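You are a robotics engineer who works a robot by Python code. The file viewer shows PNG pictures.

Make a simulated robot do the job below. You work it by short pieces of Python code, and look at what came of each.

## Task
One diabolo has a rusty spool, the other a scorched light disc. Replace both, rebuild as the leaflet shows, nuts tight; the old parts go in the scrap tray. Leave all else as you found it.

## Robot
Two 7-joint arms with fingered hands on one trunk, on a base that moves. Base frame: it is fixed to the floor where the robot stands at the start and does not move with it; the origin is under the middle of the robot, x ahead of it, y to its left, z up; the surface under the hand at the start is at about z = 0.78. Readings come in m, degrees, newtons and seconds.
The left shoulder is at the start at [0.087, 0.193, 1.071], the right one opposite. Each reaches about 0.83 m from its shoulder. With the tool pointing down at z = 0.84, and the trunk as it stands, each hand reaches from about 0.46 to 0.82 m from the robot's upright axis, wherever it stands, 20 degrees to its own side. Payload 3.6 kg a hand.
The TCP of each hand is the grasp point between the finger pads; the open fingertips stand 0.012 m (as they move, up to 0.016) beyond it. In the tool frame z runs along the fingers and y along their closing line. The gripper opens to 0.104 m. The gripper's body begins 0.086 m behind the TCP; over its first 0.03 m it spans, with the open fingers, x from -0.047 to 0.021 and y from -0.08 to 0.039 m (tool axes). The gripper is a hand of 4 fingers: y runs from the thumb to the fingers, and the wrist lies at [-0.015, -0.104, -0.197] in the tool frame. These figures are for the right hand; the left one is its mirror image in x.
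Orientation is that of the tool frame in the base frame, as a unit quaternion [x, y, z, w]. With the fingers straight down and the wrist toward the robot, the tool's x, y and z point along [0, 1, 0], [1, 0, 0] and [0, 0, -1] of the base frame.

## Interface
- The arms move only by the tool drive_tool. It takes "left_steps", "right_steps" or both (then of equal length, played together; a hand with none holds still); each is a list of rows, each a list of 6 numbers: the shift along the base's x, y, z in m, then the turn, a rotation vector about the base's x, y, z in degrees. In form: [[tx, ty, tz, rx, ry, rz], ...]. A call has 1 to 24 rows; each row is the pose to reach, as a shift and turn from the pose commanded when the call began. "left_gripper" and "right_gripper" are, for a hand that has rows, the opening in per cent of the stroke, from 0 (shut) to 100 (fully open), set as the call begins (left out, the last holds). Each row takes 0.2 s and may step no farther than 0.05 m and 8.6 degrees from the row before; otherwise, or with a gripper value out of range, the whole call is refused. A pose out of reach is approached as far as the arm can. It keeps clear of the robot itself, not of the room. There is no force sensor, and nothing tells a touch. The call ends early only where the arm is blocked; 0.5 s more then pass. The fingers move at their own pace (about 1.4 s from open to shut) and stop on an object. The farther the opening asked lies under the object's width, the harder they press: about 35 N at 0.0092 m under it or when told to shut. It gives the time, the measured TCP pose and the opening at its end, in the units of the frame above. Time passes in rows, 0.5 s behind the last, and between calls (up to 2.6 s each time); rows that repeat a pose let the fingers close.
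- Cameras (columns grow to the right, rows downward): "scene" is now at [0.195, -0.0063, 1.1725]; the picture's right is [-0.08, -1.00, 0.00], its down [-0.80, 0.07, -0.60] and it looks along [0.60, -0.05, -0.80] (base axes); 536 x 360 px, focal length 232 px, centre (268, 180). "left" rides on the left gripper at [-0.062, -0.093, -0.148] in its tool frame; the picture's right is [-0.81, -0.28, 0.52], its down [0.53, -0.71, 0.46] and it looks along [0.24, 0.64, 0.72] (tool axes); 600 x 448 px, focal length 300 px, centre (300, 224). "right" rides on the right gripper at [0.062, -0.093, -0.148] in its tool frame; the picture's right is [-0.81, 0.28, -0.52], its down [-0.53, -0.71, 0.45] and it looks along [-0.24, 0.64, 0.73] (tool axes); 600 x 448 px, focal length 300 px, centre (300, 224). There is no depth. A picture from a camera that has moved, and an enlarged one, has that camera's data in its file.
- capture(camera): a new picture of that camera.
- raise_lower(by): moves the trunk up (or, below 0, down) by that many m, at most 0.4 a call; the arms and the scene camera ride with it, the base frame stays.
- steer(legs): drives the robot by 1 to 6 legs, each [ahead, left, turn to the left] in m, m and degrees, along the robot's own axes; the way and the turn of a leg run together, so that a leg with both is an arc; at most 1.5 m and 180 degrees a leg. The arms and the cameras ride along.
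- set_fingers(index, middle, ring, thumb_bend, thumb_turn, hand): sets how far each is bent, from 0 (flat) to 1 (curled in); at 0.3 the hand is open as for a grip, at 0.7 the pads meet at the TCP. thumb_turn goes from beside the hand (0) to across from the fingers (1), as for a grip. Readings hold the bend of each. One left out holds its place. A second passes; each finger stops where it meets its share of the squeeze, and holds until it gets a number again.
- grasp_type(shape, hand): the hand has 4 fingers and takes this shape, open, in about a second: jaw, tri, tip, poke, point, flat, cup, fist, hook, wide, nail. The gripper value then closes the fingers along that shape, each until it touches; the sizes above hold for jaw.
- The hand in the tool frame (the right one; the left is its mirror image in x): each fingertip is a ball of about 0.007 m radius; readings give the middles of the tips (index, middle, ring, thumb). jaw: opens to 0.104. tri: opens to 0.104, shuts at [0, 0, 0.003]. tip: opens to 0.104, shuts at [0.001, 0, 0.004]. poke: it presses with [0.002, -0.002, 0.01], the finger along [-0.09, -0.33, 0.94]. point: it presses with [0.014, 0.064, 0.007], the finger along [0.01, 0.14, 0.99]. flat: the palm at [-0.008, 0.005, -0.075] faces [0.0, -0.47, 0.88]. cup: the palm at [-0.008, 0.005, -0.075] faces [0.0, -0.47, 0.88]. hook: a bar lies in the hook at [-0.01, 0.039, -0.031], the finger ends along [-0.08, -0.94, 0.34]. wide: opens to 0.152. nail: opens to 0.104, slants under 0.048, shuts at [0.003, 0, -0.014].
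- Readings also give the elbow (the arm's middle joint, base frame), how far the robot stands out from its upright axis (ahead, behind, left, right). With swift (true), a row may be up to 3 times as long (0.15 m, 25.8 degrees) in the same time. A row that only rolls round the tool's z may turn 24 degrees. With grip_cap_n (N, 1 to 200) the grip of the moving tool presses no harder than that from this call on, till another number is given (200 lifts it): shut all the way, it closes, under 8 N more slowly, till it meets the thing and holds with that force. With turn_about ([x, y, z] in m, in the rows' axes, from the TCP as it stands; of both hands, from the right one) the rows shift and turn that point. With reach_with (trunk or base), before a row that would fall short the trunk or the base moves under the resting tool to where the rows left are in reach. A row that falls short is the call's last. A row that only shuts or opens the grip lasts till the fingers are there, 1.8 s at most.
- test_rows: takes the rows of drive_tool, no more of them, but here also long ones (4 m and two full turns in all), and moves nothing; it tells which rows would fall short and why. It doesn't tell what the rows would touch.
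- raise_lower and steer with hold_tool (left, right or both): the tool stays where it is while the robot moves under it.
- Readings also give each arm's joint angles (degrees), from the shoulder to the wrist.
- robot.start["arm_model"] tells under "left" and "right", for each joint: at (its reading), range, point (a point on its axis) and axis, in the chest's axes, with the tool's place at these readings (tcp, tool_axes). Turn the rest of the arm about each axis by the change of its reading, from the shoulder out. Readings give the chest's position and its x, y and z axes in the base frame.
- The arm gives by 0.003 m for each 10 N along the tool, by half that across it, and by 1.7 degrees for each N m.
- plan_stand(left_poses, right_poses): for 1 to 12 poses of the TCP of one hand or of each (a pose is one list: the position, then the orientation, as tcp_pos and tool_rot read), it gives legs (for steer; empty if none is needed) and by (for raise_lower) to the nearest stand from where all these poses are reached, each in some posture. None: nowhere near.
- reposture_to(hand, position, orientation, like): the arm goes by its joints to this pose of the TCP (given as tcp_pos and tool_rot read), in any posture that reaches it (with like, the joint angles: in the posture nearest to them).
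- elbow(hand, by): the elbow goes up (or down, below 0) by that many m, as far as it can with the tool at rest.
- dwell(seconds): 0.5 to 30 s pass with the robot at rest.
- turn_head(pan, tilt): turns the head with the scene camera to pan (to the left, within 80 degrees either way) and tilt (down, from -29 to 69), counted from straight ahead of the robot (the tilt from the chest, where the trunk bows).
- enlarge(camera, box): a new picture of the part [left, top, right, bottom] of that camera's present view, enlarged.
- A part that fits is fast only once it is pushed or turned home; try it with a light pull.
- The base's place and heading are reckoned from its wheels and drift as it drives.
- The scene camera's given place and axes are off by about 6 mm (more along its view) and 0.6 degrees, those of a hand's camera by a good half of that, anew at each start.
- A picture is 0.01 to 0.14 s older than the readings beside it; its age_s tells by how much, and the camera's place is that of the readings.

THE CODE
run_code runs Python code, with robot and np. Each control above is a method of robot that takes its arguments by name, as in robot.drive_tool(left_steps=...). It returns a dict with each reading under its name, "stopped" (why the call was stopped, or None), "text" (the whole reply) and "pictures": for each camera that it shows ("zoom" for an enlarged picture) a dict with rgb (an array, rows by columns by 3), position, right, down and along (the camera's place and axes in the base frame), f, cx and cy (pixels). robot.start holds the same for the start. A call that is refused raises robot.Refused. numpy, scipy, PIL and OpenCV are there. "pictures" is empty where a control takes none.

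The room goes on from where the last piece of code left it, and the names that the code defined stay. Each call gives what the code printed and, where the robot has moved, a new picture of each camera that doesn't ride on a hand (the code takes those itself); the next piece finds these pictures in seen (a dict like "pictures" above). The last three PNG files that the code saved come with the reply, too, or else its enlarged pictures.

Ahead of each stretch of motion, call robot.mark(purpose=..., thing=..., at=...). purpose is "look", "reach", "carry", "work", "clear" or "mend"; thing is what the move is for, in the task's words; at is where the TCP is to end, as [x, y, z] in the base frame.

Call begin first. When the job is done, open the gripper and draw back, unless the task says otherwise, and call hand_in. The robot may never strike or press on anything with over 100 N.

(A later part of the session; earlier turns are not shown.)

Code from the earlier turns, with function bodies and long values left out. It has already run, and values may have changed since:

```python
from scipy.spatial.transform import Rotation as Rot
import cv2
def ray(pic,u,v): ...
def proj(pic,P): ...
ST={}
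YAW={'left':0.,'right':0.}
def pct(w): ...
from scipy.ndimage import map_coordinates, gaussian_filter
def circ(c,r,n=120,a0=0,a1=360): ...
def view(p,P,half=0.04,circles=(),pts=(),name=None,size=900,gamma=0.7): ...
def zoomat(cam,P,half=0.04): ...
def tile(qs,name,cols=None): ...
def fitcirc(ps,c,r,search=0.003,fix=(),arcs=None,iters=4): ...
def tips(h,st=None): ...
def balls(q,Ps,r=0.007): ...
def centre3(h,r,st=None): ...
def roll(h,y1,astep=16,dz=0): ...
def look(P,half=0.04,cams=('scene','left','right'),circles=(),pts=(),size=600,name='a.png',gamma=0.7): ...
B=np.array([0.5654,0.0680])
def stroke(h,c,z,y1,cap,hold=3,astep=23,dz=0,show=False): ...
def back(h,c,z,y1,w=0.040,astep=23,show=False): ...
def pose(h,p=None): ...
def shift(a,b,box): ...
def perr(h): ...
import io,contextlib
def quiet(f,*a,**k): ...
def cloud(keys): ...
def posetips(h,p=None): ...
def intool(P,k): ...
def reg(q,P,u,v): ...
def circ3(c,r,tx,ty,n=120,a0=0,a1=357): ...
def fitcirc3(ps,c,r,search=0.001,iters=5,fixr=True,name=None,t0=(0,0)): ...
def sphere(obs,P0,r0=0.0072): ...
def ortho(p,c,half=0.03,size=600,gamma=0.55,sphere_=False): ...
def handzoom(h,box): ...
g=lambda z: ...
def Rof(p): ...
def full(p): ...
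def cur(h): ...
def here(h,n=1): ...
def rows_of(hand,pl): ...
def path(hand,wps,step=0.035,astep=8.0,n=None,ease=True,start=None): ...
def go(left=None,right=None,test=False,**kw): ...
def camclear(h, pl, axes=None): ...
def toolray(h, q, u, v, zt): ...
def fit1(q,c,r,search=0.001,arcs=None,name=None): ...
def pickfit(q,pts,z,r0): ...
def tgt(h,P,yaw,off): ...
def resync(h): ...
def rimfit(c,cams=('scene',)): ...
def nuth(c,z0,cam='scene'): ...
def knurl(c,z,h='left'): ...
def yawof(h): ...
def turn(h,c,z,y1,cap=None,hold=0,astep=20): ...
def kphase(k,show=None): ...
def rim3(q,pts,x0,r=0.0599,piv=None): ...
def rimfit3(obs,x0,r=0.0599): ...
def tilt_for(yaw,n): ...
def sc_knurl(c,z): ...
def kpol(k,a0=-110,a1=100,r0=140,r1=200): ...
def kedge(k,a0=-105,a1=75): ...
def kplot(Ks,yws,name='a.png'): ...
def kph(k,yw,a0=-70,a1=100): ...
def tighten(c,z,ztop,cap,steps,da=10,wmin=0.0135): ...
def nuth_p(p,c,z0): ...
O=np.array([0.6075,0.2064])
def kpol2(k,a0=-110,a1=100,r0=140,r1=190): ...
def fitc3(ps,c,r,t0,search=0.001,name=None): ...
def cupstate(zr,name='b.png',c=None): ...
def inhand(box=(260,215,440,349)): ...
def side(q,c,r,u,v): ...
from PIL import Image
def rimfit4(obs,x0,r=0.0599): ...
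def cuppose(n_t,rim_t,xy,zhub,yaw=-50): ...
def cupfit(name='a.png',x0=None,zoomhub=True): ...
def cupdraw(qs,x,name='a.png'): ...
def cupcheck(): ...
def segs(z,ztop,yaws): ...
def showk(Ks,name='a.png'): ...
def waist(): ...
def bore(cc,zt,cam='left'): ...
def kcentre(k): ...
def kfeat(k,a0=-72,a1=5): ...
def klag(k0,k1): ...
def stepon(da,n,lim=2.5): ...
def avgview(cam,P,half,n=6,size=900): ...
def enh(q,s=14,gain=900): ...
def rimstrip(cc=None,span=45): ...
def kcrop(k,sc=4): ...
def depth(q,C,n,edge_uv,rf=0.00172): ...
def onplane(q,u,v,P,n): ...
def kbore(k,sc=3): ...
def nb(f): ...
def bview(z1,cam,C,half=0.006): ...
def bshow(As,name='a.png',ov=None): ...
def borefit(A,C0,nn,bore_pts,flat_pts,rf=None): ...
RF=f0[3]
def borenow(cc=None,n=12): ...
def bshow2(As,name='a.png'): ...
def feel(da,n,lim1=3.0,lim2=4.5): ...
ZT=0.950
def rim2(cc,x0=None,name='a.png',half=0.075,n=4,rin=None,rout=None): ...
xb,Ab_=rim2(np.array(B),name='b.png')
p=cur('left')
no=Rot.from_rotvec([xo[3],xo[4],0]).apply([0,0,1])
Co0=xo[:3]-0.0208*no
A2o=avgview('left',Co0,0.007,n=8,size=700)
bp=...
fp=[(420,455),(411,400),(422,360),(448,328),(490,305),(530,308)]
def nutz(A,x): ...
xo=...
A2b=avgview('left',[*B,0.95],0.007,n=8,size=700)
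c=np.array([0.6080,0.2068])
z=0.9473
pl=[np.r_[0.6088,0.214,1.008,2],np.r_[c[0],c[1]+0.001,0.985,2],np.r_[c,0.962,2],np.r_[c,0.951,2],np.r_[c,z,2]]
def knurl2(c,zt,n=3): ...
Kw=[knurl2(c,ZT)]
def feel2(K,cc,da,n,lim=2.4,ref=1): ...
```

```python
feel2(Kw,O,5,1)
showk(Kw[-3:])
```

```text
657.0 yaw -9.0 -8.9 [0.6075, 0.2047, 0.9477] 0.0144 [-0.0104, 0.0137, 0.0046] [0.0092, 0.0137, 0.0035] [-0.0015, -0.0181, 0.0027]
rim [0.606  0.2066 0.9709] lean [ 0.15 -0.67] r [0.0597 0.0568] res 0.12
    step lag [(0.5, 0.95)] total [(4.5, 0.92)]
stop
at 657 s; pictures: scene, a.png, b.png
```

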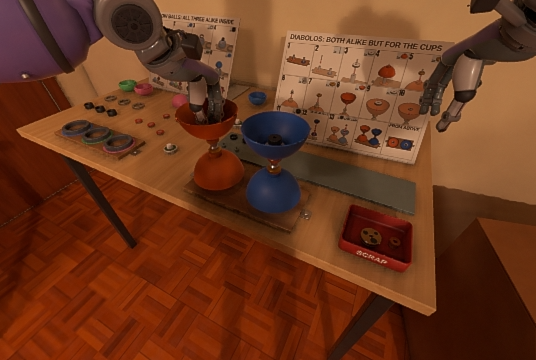

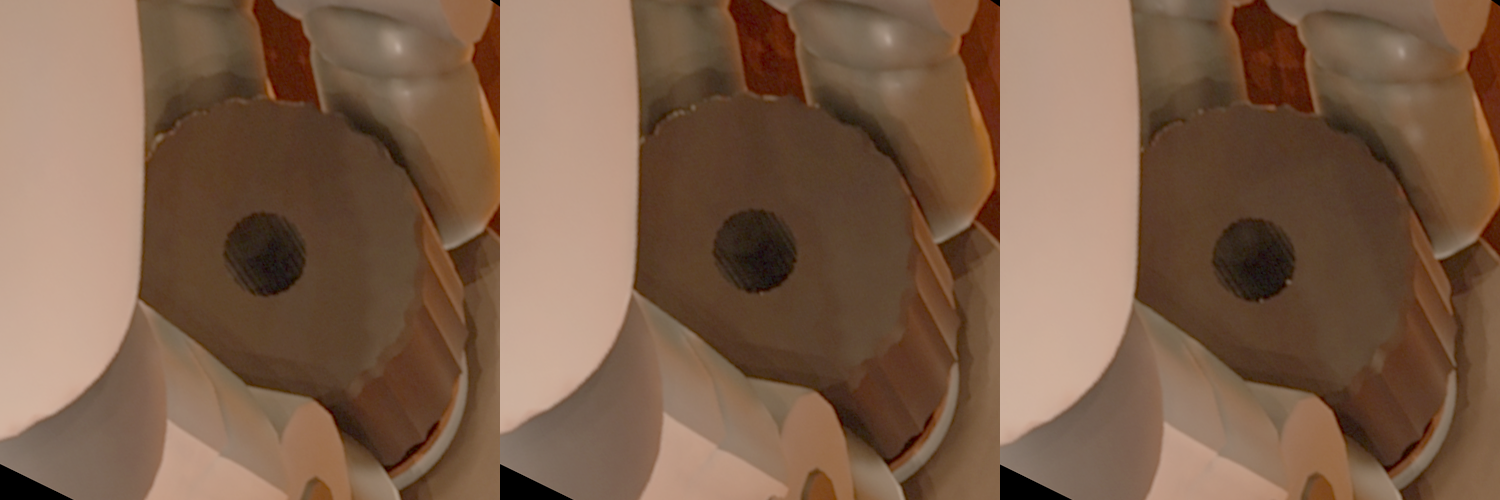

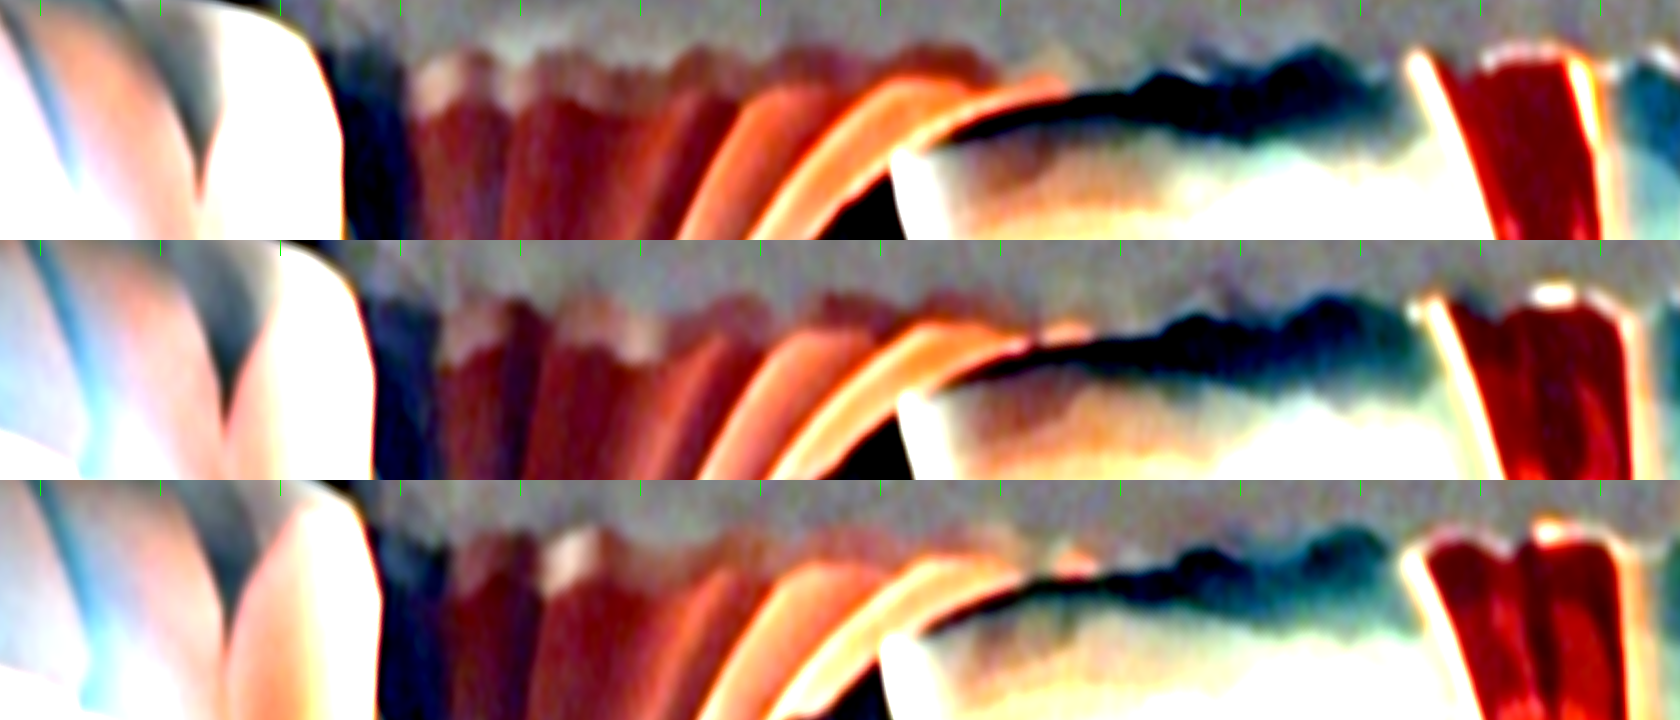

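```python
def feel3(K,cc,da,n,tot,lim=8.0,lim1=2.6):
    for i in range(n):
        turn('left',c,z,YAW['left']-da);K.append(knurl2(c,ZT))
        L=[l for l in klag(K[-2],K[-1]) if -5<l[0]<da+4][:1]
        b=io.StringIO()
        with contextlib.redirect_stdout(b): xr,Ar=rim2(np.array(cc),name=None,rout=xb[5],rin=xb[6],n=2)
        try: nz=nutz(Ar,xr)
        except Exception: nz=None
        if L: tot+=L[0][0]
        print('    step lag',[(float(x),float(y)) for x,y in L],'sum',tot,'rim',xr[:3].round(4),np.degrees(xr[3:5]).round(2),'nut',[float(v) for v in nz] if nz else None)
        f=ST['left_fingertips']
        if not L or tot>lim or L[0][0]>lim1 or L[0][1]<0.5 or ST['left_gripper_width']<0.0130 or abs(f[3][0])>0.0038 or f[3][1]>-0.014 or f[0][1]<0.0105: print('stop');break
    return tot
tot=feel3(Kw,O,5,12,4.5)
showk(Kw[-4:])
```

```text
657.6 yaw -14.0 -14.0 [0.6072, 0.2062, 0.9496] 0.0144 [-0.0104, 0.0137, 0.0046] [0.0092, 0.0137, 0.0035] [-0.0015, -0.0181, 0.0027]
    step lag [(0.25, 0.98)] sum 4.75 rim [0.6064 0.2077 0.9708] [-0.26 -0.5 ] nut [21.09, 0.46]
658.4 yaw -19.0 -18.8 [0.6073, 0.2061, 0.9495] 0.0145 [-0.0099, 0.0137, 0.0044] [0.0092, 0.0137, 0.0035] [-0.0015, -0.0181, 0.0027]
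    step lag [(0.25, 0.98)] sum 5.0 rim [0.6066 0.2076 0.9709] [-0.19 -0.42] nut [21.1, 0.53]
658.9 yaw -24.0 -24.0 [0.6074, 0.2059, 0.9495] 0.0144 [-0.0105, 0.0137, 0.0039] [0.0098, 0.0132, 0.0035] [-0.0014, -0.018, 0.0031]
    step lag [(0.0, 0.93)] sum 5.0 rim [0.607  0.2076 0.9708] [-0.16 -0.24] nut [21.05, 0.62]
659.5 yaw -29.0 -29.0 [0.6076, 0.2057, 0.9496] 0.0143 [-0.0105, 0.0137, 0.0039] [0.0098, 0.0127, 0.0038] [-0.0014, -0.018, 0.0031]
    step lag [(-0.25, 0.96)] sum 4.75 rim [0.6074 0.2076 0.9708] [-0.13 -0.05] nut [21.06, 0.61]
660.1 yaw -34.0 -33.7 [0.6077, 0.2057, 0.9495] 0.0143 [-0.0105, 0.0137, 0.0039] [0.0098, 0.0127, 0.0038] [-0.0014, -0.018, 0.0031]
    step lag [(0.25, 0.97)] sum 5.0 rim [0.6074 0.2073 0.9709] [-0.24 -0.06] nut [21.06, 0.24]
660.7 yaw -39.0 -39.0 [0.608, 0.2053, 0.9474] 0.0139 [-0.0105, 0.0137, 0.0039] [0.0096, 0.0143, 0.004] [-0.0014, -0.018, 0.0031]
    step lag [(-0.5, 0.97)] sum 4.5 rim [0.6077 0.2077 0.9707] [-0.19  0.08] nut [21.06, 0.49]
661.4 yaw -44.0 -43.8 [0.6079, 0.205, 0.9475] 0.0139 [-0.0105, 0.0137, 0.0039] [0.0096, 0.0143, 0.004] [0.0, -0.0176, 0.0029]
    step lag [(0.25, 0.95)] sum 4.75 rim [0.6077 0.2074 0.9707] [-0.14  0.08] nut [21.02, 0.42]
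661.9 yaw -49.0 -48.8 [0.6078, 0.2052, 0.9474] 0.0139 [-0.0105, 0.0137, 0.0039] [0.0096, 0.0143, 0.004] [0.0, -0.0176, 0.0029]
    step lag [(0.0, 0.95)] sum 4.75 rim [0.6062 0.2072 0.9713] [-0.35  0.32] nut [20.8, 0.42]
662.4 yaw -54.0 -54.0 [0.6078, 0.2051, 0.9474] 0.0139 [-0.0105, 0.0137, 0.0039] [0.0096, 0.0143, 0.004] [-0.0001, -0.0183, 0.0037]
    step lag [(0.25, 0.93)] sum 5.0 rim [0.6084 0.2074 0.9701] [-0.45  0.43] nut [20.58, 0.04]
662.9 yaw -59.0 -58.4 [0.6076, 0.2052, 0.9475] 0.013 [-0.0117, 0.0118, 0.0046] [0.0096, 0.0143, 0.004] [-0.0008, -0.0182, 0.0029]
    step lag [(0.0, 0.96)] sum 5.0 rim [0.6064 0.2074 0.971 ] [-0.46  0.5 ] nut [20.61, 0.48]
663.5 yaw -64.0 -63.9 [0.6075, 0.205, 0.9475] 0.013 [-0.0117, 0.0118, 0.0046] [0.0096, 0.0143, 0.004] [-0.0008, -0.0182, 0.0029]
    step lag [(0.0, 0.93)] sum 5.0 rim [0.6086 0.2082 0.9697] [-0.25  0.5 ] nut [20.59, 0.73]
664.2 yaw -69.0 -68.8 [0.6075, 0.2053, 0.9474] 0.0136 [-0.0101, 0.0118, 0.0044] [0.0098, 0.0127, 0.0043] [-0.0005, -0.0176, 0.0037]
    step lag [(1.0, 0.96)] sum 6.0 rim [0.6072 0.2077 0.9711] [-0.58 -0.14] nut [21.14, 0.21]
at 664 s; pictures: scene, a.png, b.png
```

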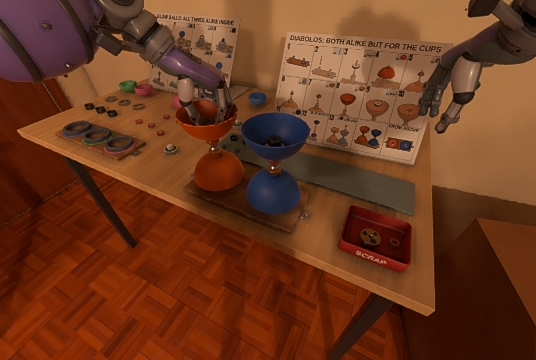

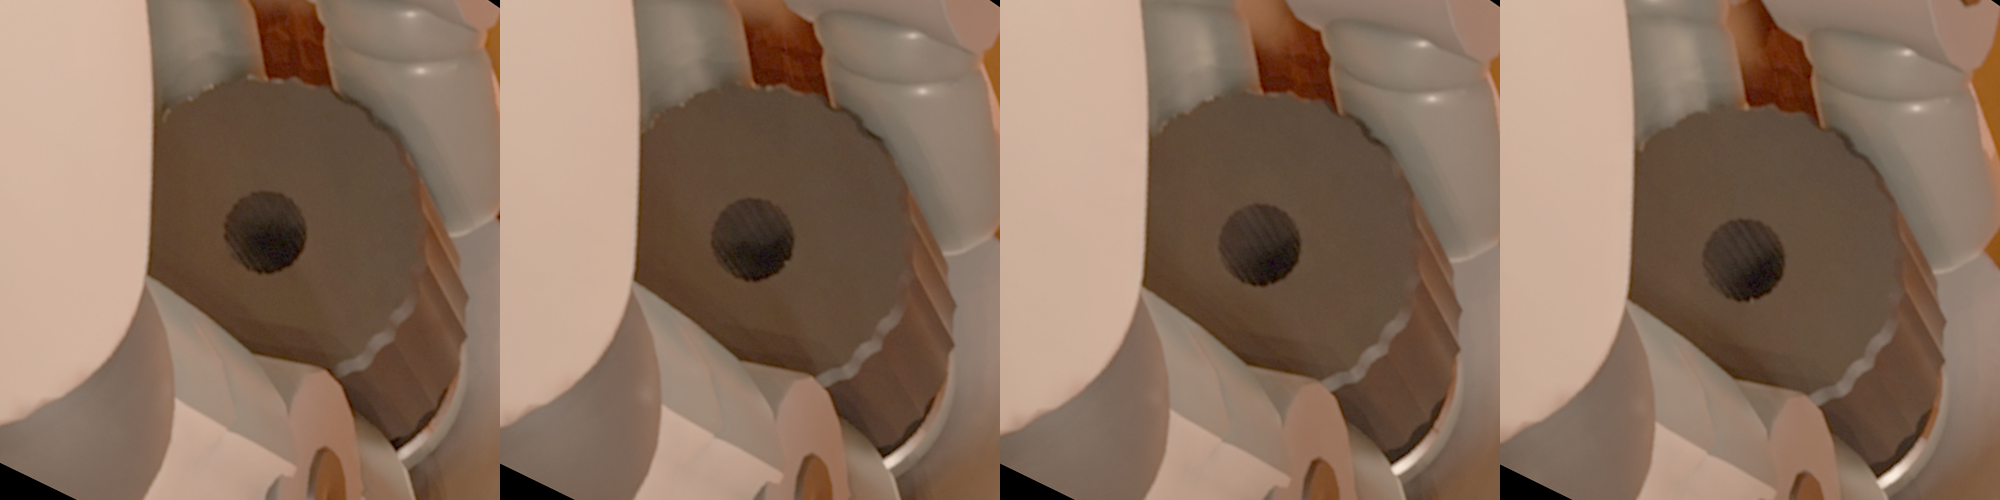

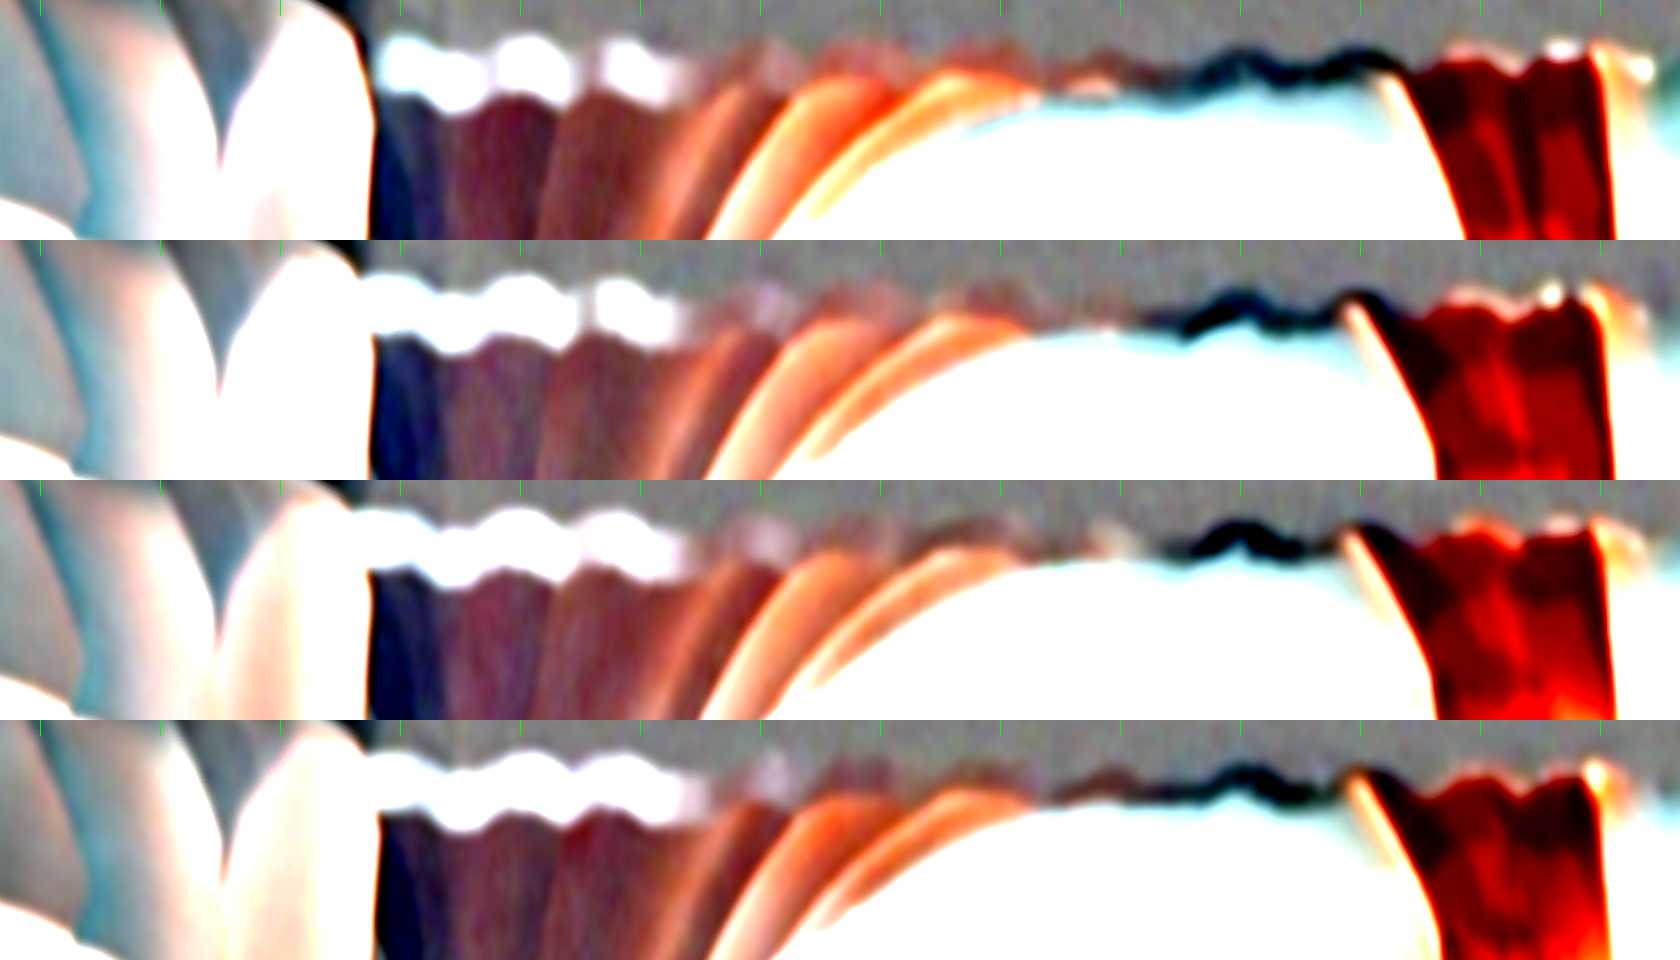

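```python
robot.mark(purpose="clear", thing="orange diabolo's nut", at=[0.608,0.2068,1.025])
c0=np.array([0.6080,0.2068])
rows=[np.r_[c0,0.9473,-69]]*3+[np.r_[c0,zz,-69] for zz in (0.957,0.98,1.005,1.025)]
r=go(left=rows,lg=pct(0.040))
print(r['stopped'], perr('left'))
x,A=rim2(np.array(O),name='a.png',rout=xb[5],rin=xb[6])
print(nutz(A,x))
```

```text
left t 667.1 pos [0.6067, 0.2057, 1.0256] yaw -68.9 z [ 0.    -0.002 -1.   ] w 0.0394 
  bend [0.54, 0.55, 0.95, 0.55, 1.0] tips [[-0.0081, 0.0264, 0.0038], [0.0087, 0.0271, 0.0039], [0.025, -0.0067, -0.0556], [-0.0004, -0.0281, 0.0036]] 
  q [141.3, 44.8, -89.3, 67.2, 122.4, -79.5, -44.2]
   left err mm [-1.3 -1.1  0.6]
["left joints allow a turn about the tool's z of: [40.0, -190.0]"]
None (array([-1.5,  0.5,  0.7]), array([ 0.0025, -0.0004, -1.    ]))
rim [0.6073 0.207  0.9709] lean [ 0.08 -0.08] r [0.0597 0.0568] res 0.1
(np.float64(21.01), np.float64(0.7))
at 667 s; pictures: scene, a.png
```

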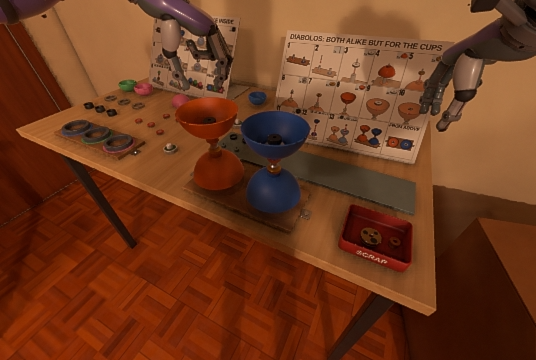

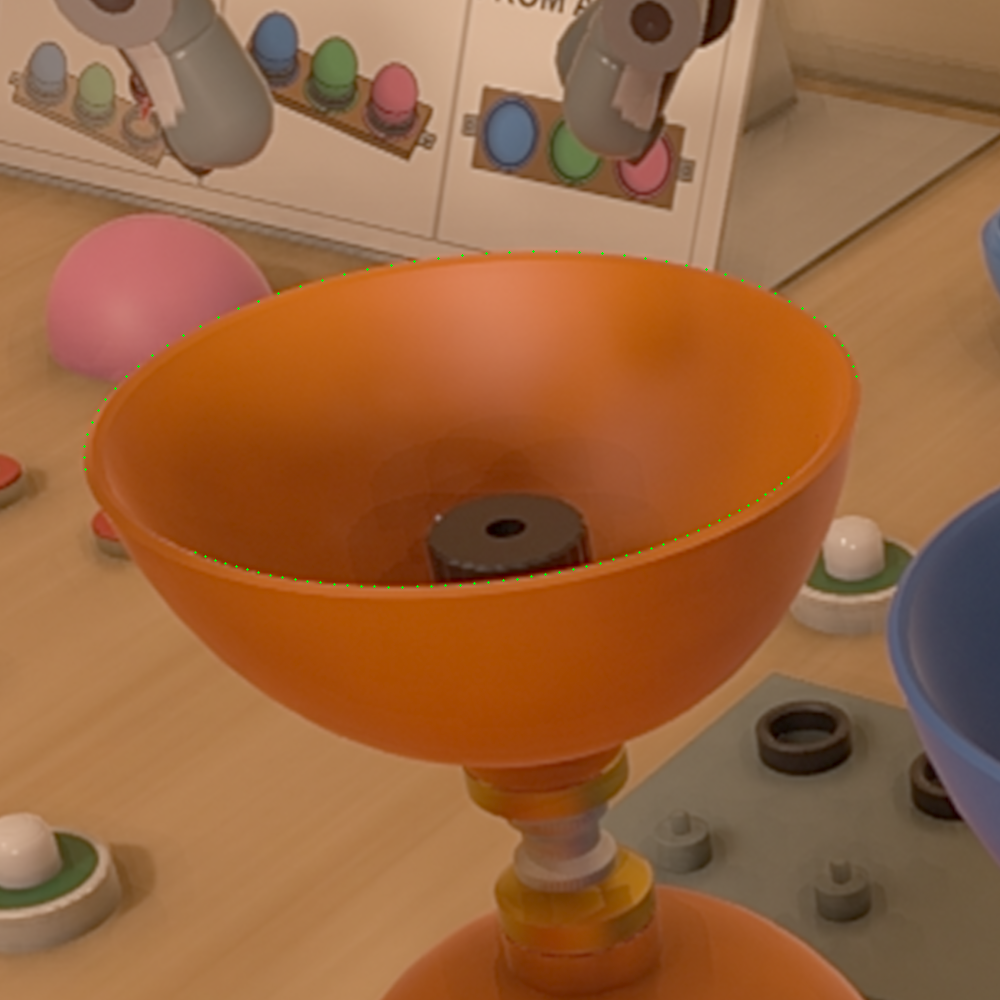

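```python
xx,Ab=rim2(np.array(B),name=None,rout=xb[5],rin=xb[6]);print(nutz(Ab,xx))
M=(np.array(O)+np.array(B))/2
Z=avgview('scene',[*M,0.89],0.15,n=4,size=1100)
Image.fromarray((255*(Z['f32']/255)**0.7).astype(np.uint8)).save('b.png')
```

```text
rim [0.5652 0.0675 0.971 ] lean [ 0.2  -0.08] r [0.0597 0.0568] res 0.08
(np.float64(20.88), np.float64(0.56))
at 667 s; pictures: b.png
```

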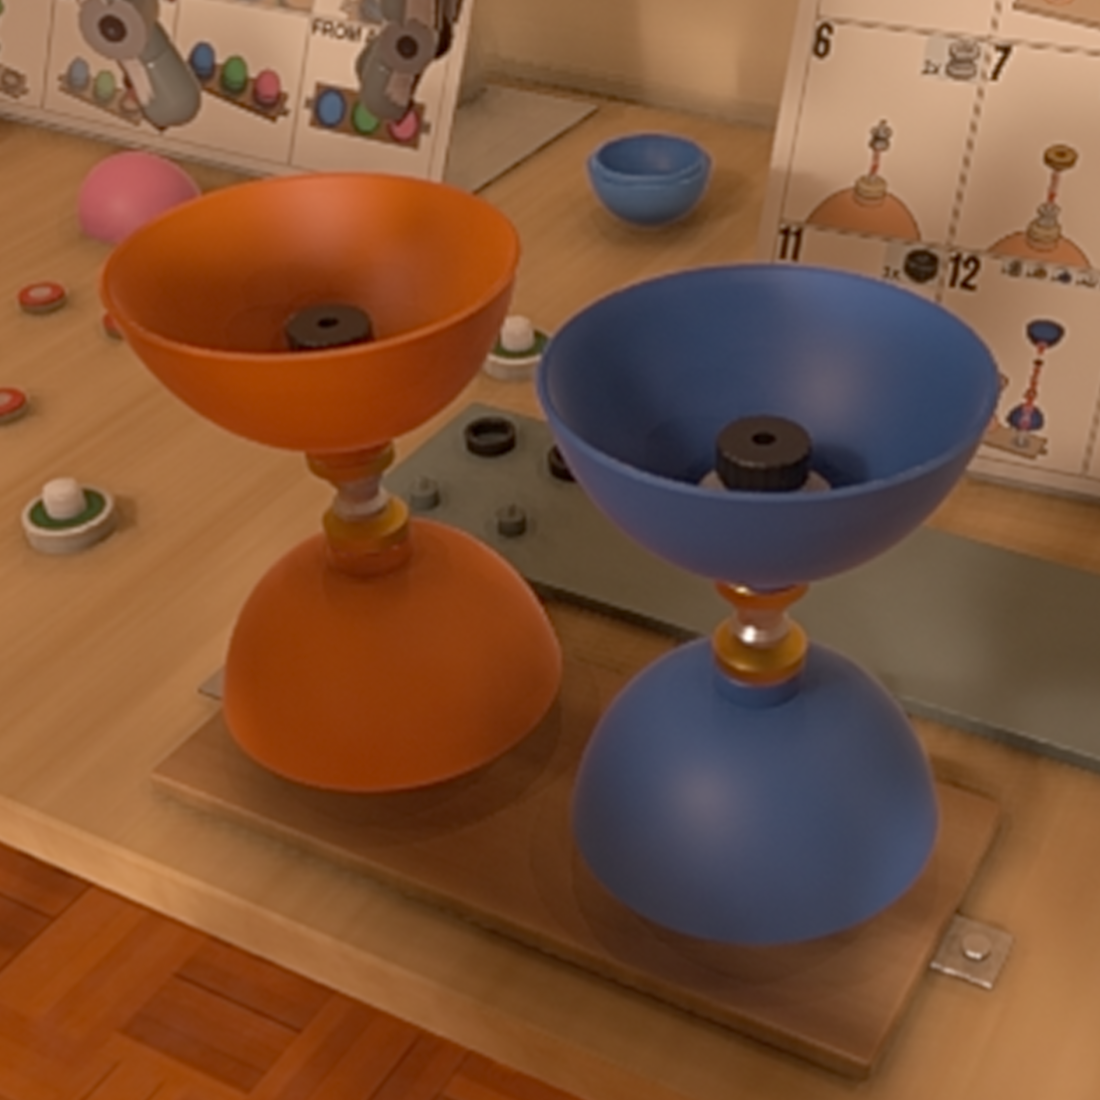

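```python
z1=robot.enlarge(camera='scene',box=[265,25,440,170])['pictures']['zoom']['rgb']
Image.fromarray((255*(z1/255)**0.7).astype(np.uint8)).resize((1400,int(1400*z1.shape[0]/z1.shape[1])),Image.LANCZOS).save('a.png')
L=robot.capture(camera='left')['pictures']['left']['rgb']
Image.fromarray((255*(L/255)**0.7).astype(np.uint8)).resize((1200,896),Image.LANCZOS).save('b.png')
C=np.r_[0.6073,0.2069,0.950]
A1=avgview('left',C,0.007);bshow([A1],'c.png')
```

```text
at 667 s; pictures: a.png, b.png, c.png
```

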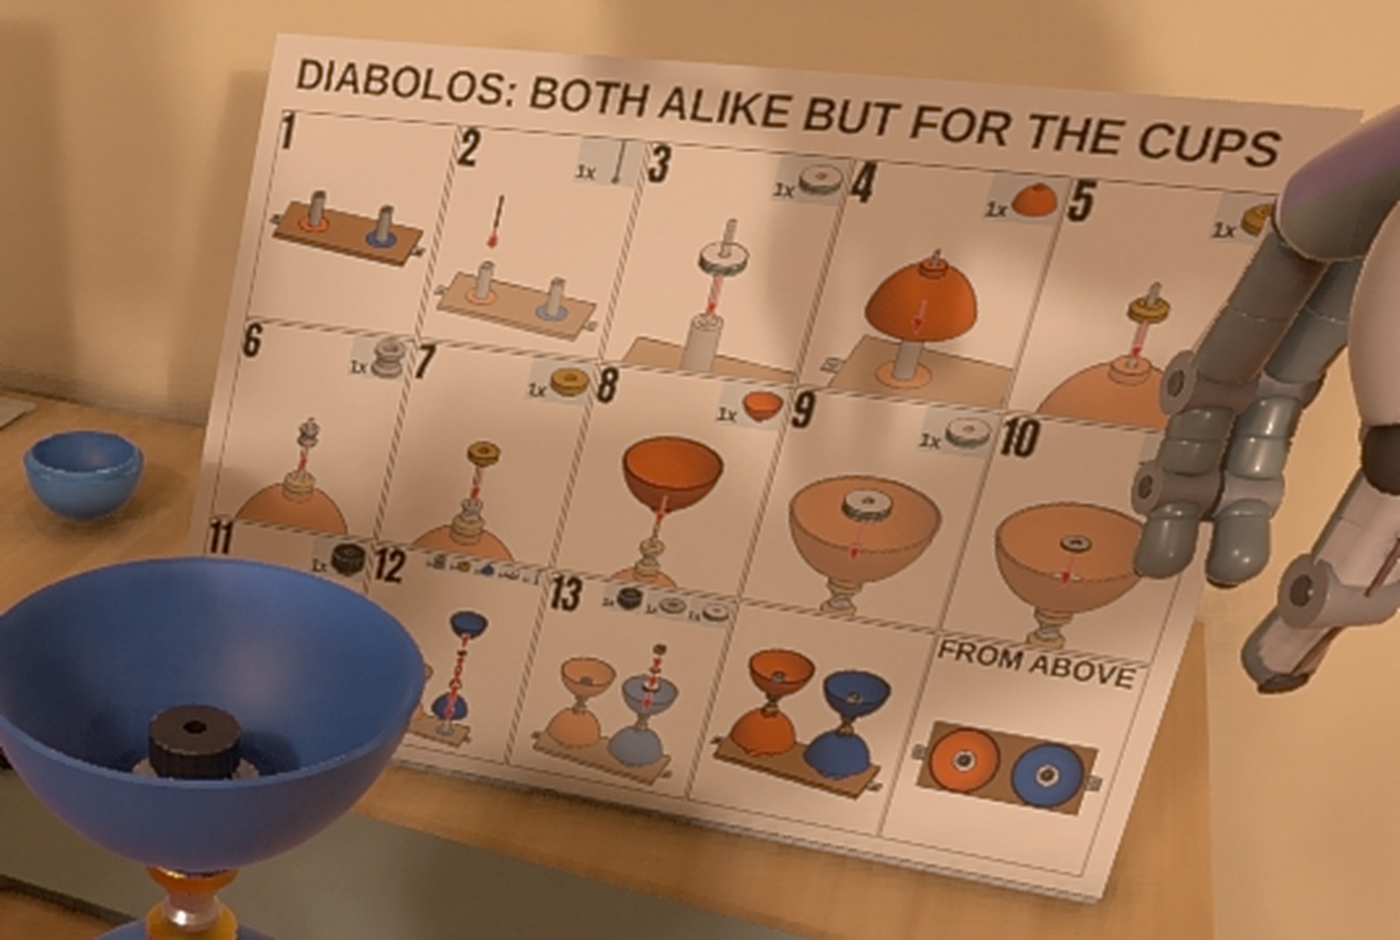

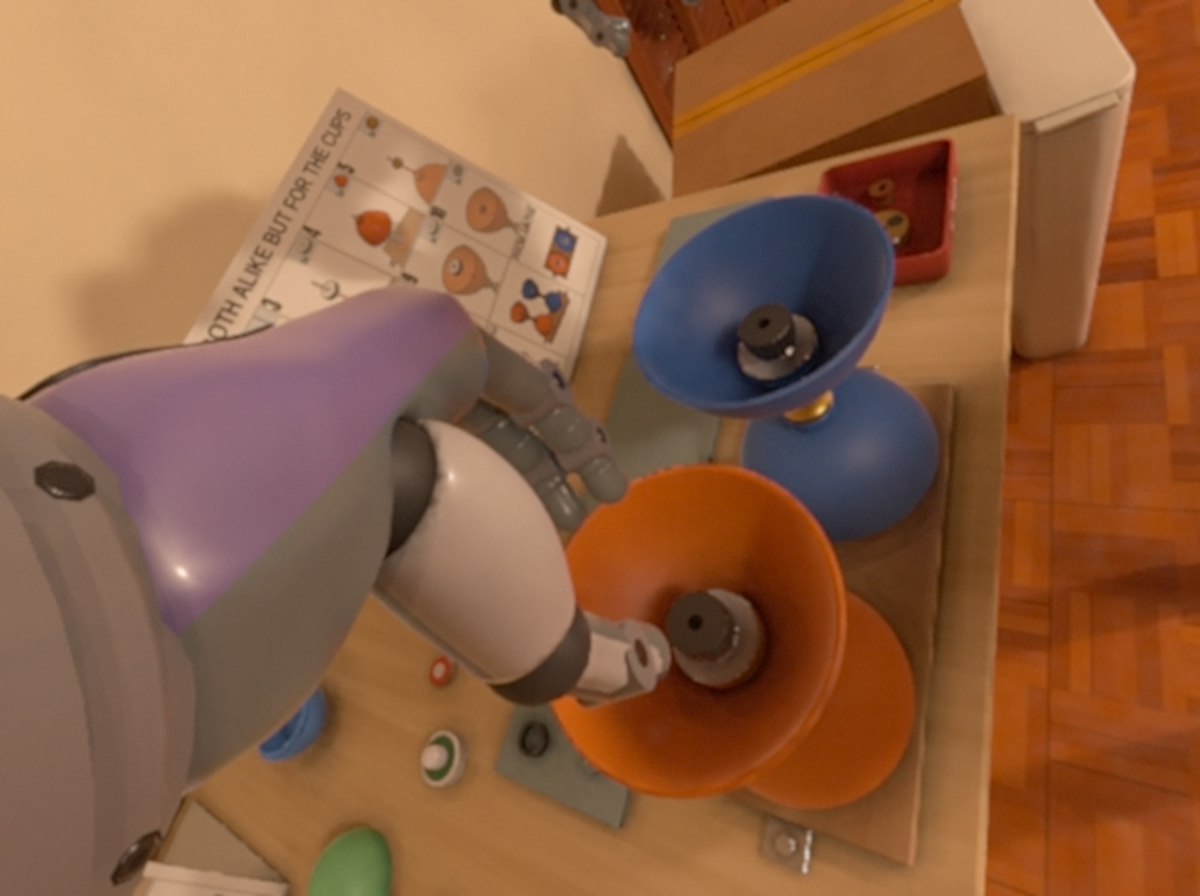

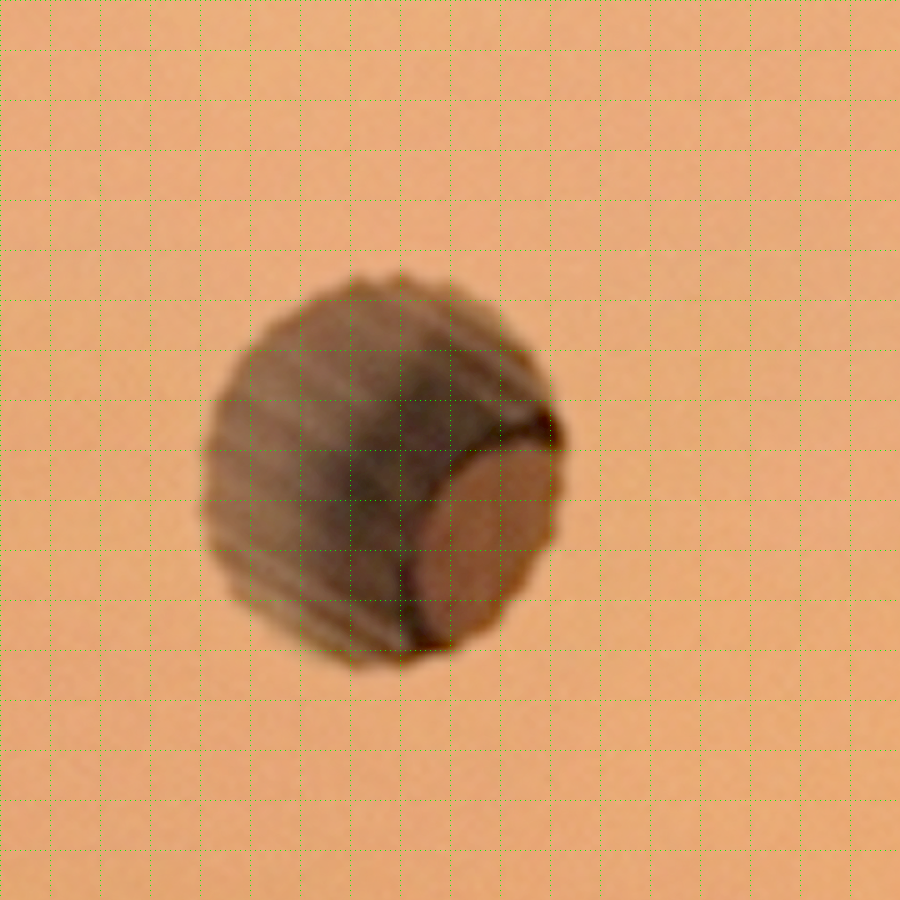

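```python
bore=[(385,274),(300,302),(240,360),(206,440),(201,510),(232,595),(300,650),(375,670),(440,650),(500,618),(553,535),(566,450),(545,385),(490,315),(440,285)]
flat=[(552,445),(515,444),(480,456),(450,482),(430,515),(419,555),(420,590),(433,622)]
ov=borefit(A1,C,[0,0,1],bore,flat,rf=0.00195)
ov2=borefit(A1,C,[0,0,1],bore,flat)
bshow([A1],'c.png',ov=[ov])
```

```text
rb 3.31 d 6.13 rf 1.95 angle 26.9 [ 0.07  0.05  0.03 -0.01 -0.03 -0.02 -0.   -0.02]
rb 3.31 d 6.32 rf 2.03 angle 26.9 [ 0.02  0.03  0.03  0.01 -0.02 -0.01 -0.01 -0.05]
at 667 s; pictures: c.png
```

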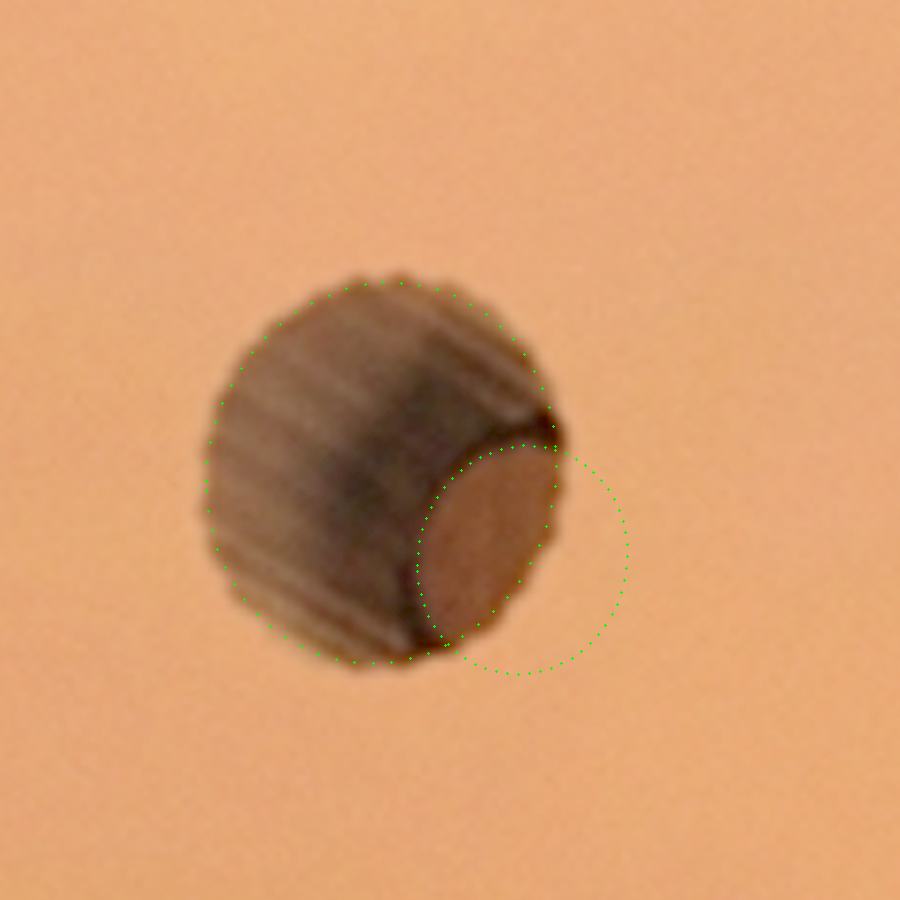

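```python
robot.mark(purpose="clear", thing="rebuilt diabolos", at=[0.56,0.33,1.06])
rows=path('left',[([0.56,0.33,1.06],-35)])
print(len(rows)); t=go(left=rows,test=True)
print(t['text'] if isinstance(t,dict) else t)
```

```text
6
every row is in reach
left fingertips at the last pose, as now bent (base frame): [[0.577, 0.306, 1.057], [0.587, 0.32, 1.057], [0.569, 0.353, 1.117], [0.537, 0.345, 1.058]]
every row is in reach
left fingertips at the last pose, as now bent (base frame): [[0.577, 0.306, 1.057], [0.587, 0.32, 1.057], [0.569, 0.353, 1.117], [0.537, 0.345, 1.058]]
at 667 s; pictures: scene
```

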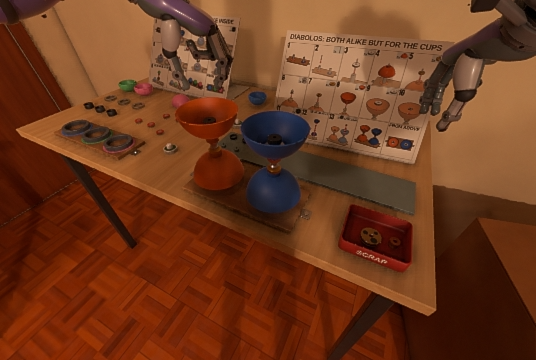

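```python
r=go(left=rows,lg=100)
print(r['stopped'])
S0=robot.start['pictures']['scene'];S1=robot.capture(camera='scene')['pictures']['scene']
def Kmat(p): return np.array([[p['f'],0,p['cx']],[0,p['f'],p['cy']],[0,0,1]])
def Rm(p): return np.array([p['right'],p['down'],p['along']])
# warp the start picture to the present view through the table plane
def Hplane(p,z=0.78):
    R=Rm(p);t=-R@np.array(p['position']);return Kmat(p)@np.c_[R[:,0],R[:,1],R[:,2]*z+t]
H=Hplane(S1)@np.linalg.inv(Hplane(S0))
W=cv2.warpPerspective(np.ascontiguousarray(S0['rgb']),np.diag([3,3,1])@H,(536*3,360*3),flags=cv2.INTER_CUBIC)
N=cv2.resize(np.ascontiguousarray(S1['rgb']),(536*3,360*3),interpolation=cv2.INTER_CUBIC)
g=lambda a:(255*(a/255)**0.7).astype(np.uint8)
Image.fromarray(np.vstack([g(W[120:860,0:1380]),g(N[120:860,0:1380])])).save('a.png')
z1=robot.enlarge(camera='scene',box=[325,190,425,280])['pictures']['zoom']['rgb'];Image.fromarray(g(z1)).save('b.png')
z2=robot.enlarge(camera='scene',box=[40,60,280,210])['pictures']['zoom']['rgb'];Image.fromarray(g(z2)).resize((1280,800),Image.LANCZOS).save('c.png')
x,A=rim2(np.array(O),name=None,rout=xb[5],rin=xb[6]);print(nutz(A,x))
xx,Ab=rim2(np.array(B),name=None,rout=xb[5],rin=xb[6]);print(nutz(Ab,xx))
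```

```text
left t 668.7 pos [0.5598, 0.3281, 1.0607] yaw -35.1 z [ 0.004 -0.007 -1.   ] w 0.0988 
  bend [0.3, 0.3, 0.95, 0.33, 0.97] tips [[-0.0091, 0.058, 0.003], [0.009, 0.0596, 0.0029], [0.025, -0.0067, -0.0556], [-0.0001, -0.0596, 0.0016]] 
  q [151.5, 65.7, -92.3, 84.1, 108.6, -77.2, -14.0]
   left err mm [-0.2 -1.9  0.7]
["left joints allow a turn about the tool's z of: [60.0, -160.0]"]
None
rim [0.6073 0.2071 0.9709] lean [ 0.02 -0.09] r [0.0597 0.0568] res 0.08
(np.float64(21.05), np.float64(0.77))
rim [0.5652 0.0675 0.971 ] lean [ 0.19 -0.08] r [0.0597 0.0568] res 0.08
(np.float64(20.89), np.float64(0.6))
at 669 s; pictures: scene, a.png, b.png, c.png
```

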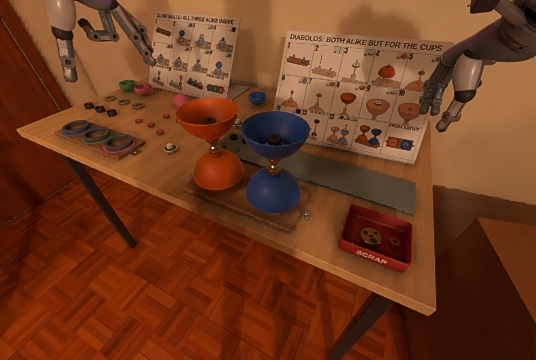

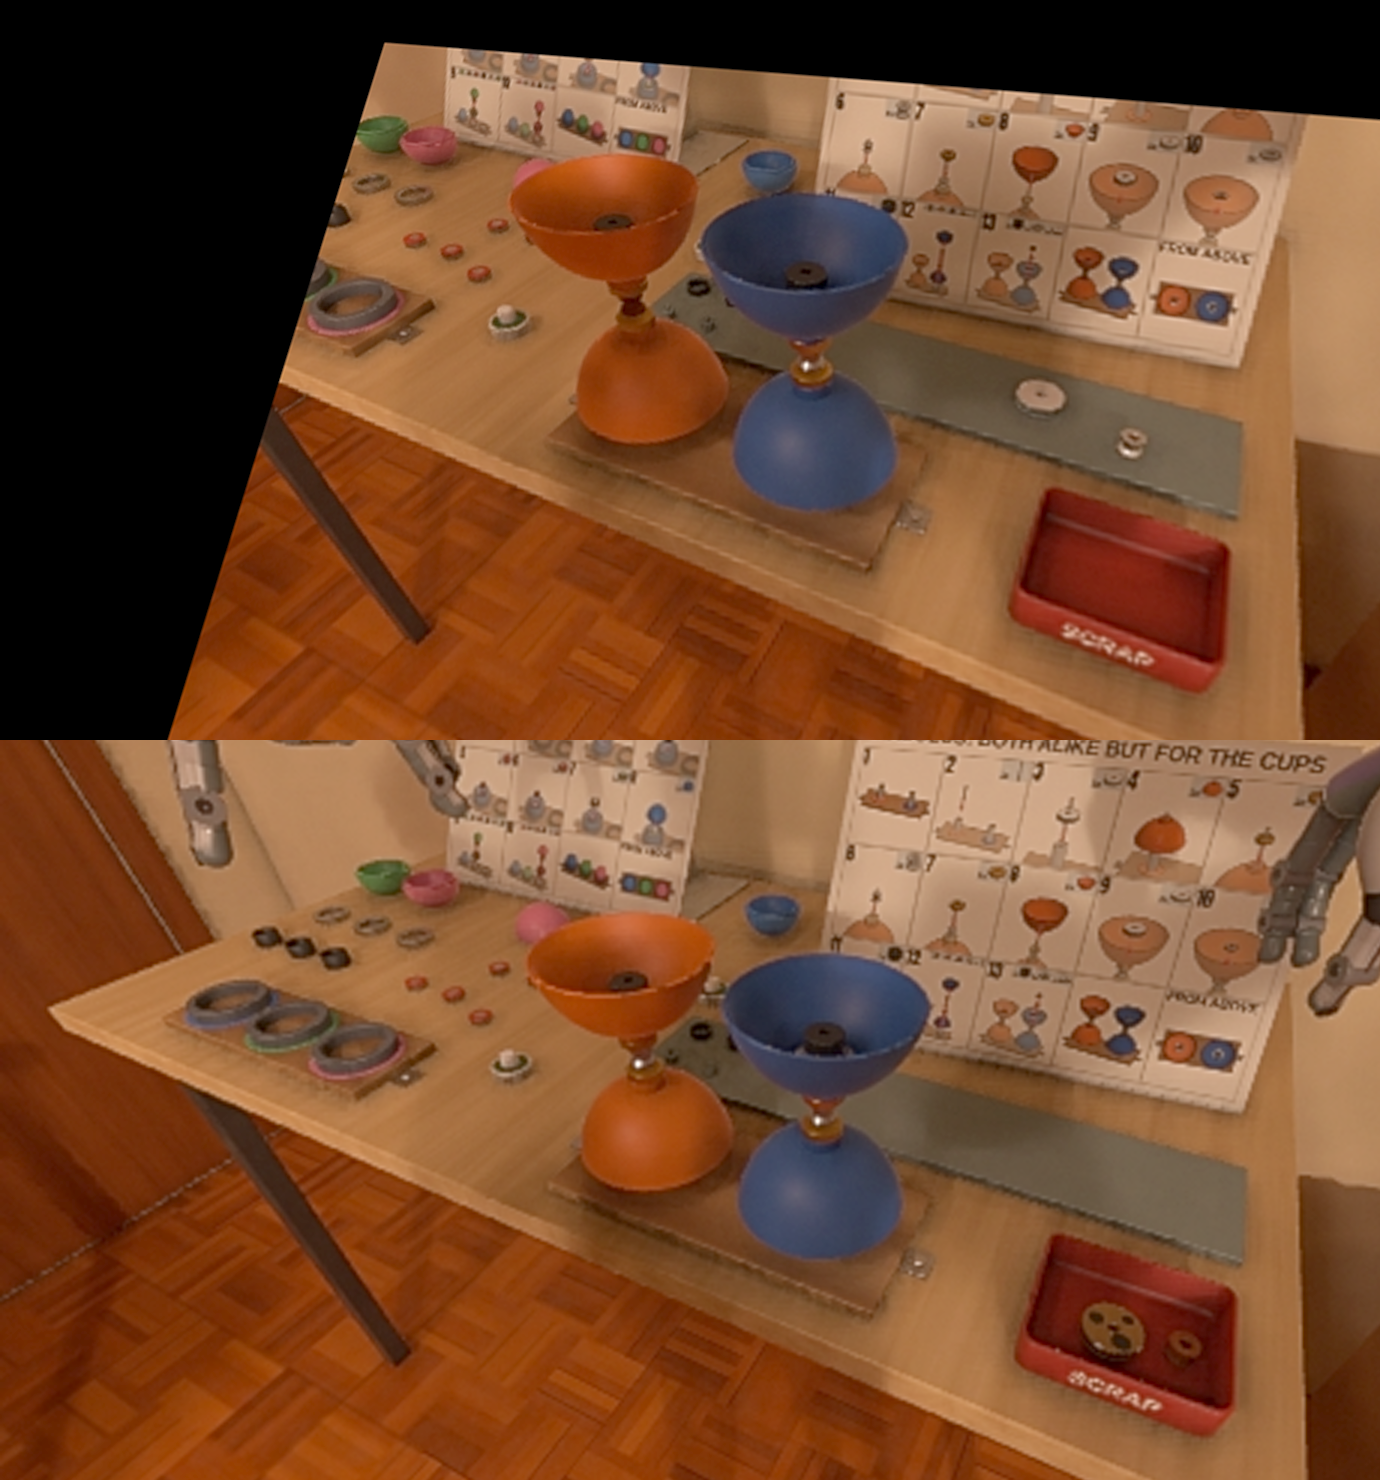

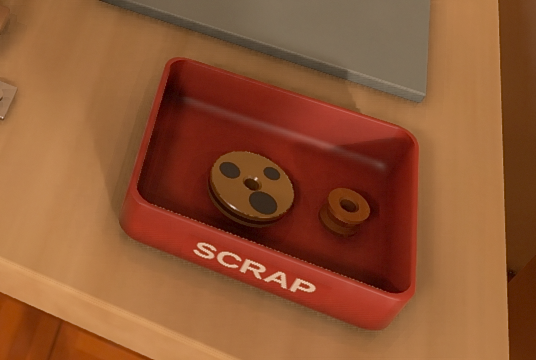

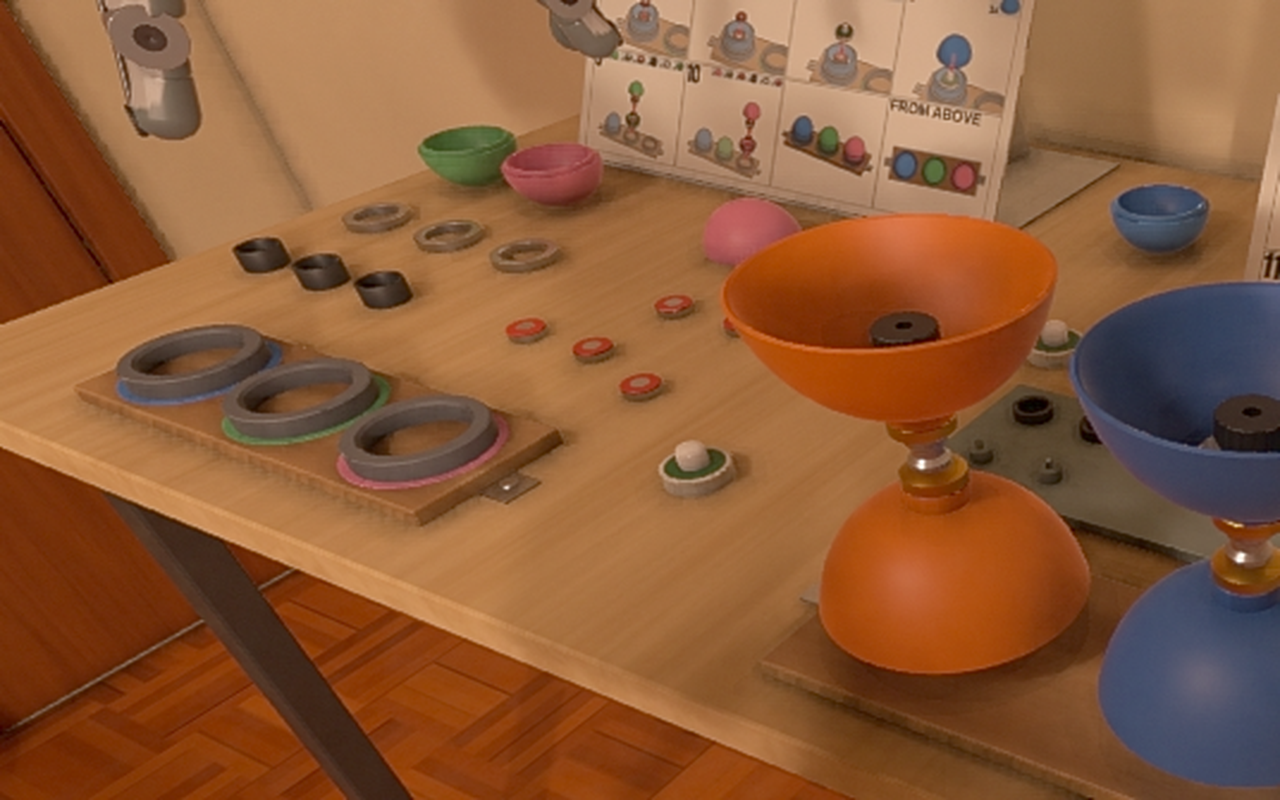

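Request:
hand_in()

```text
Handed in.
```

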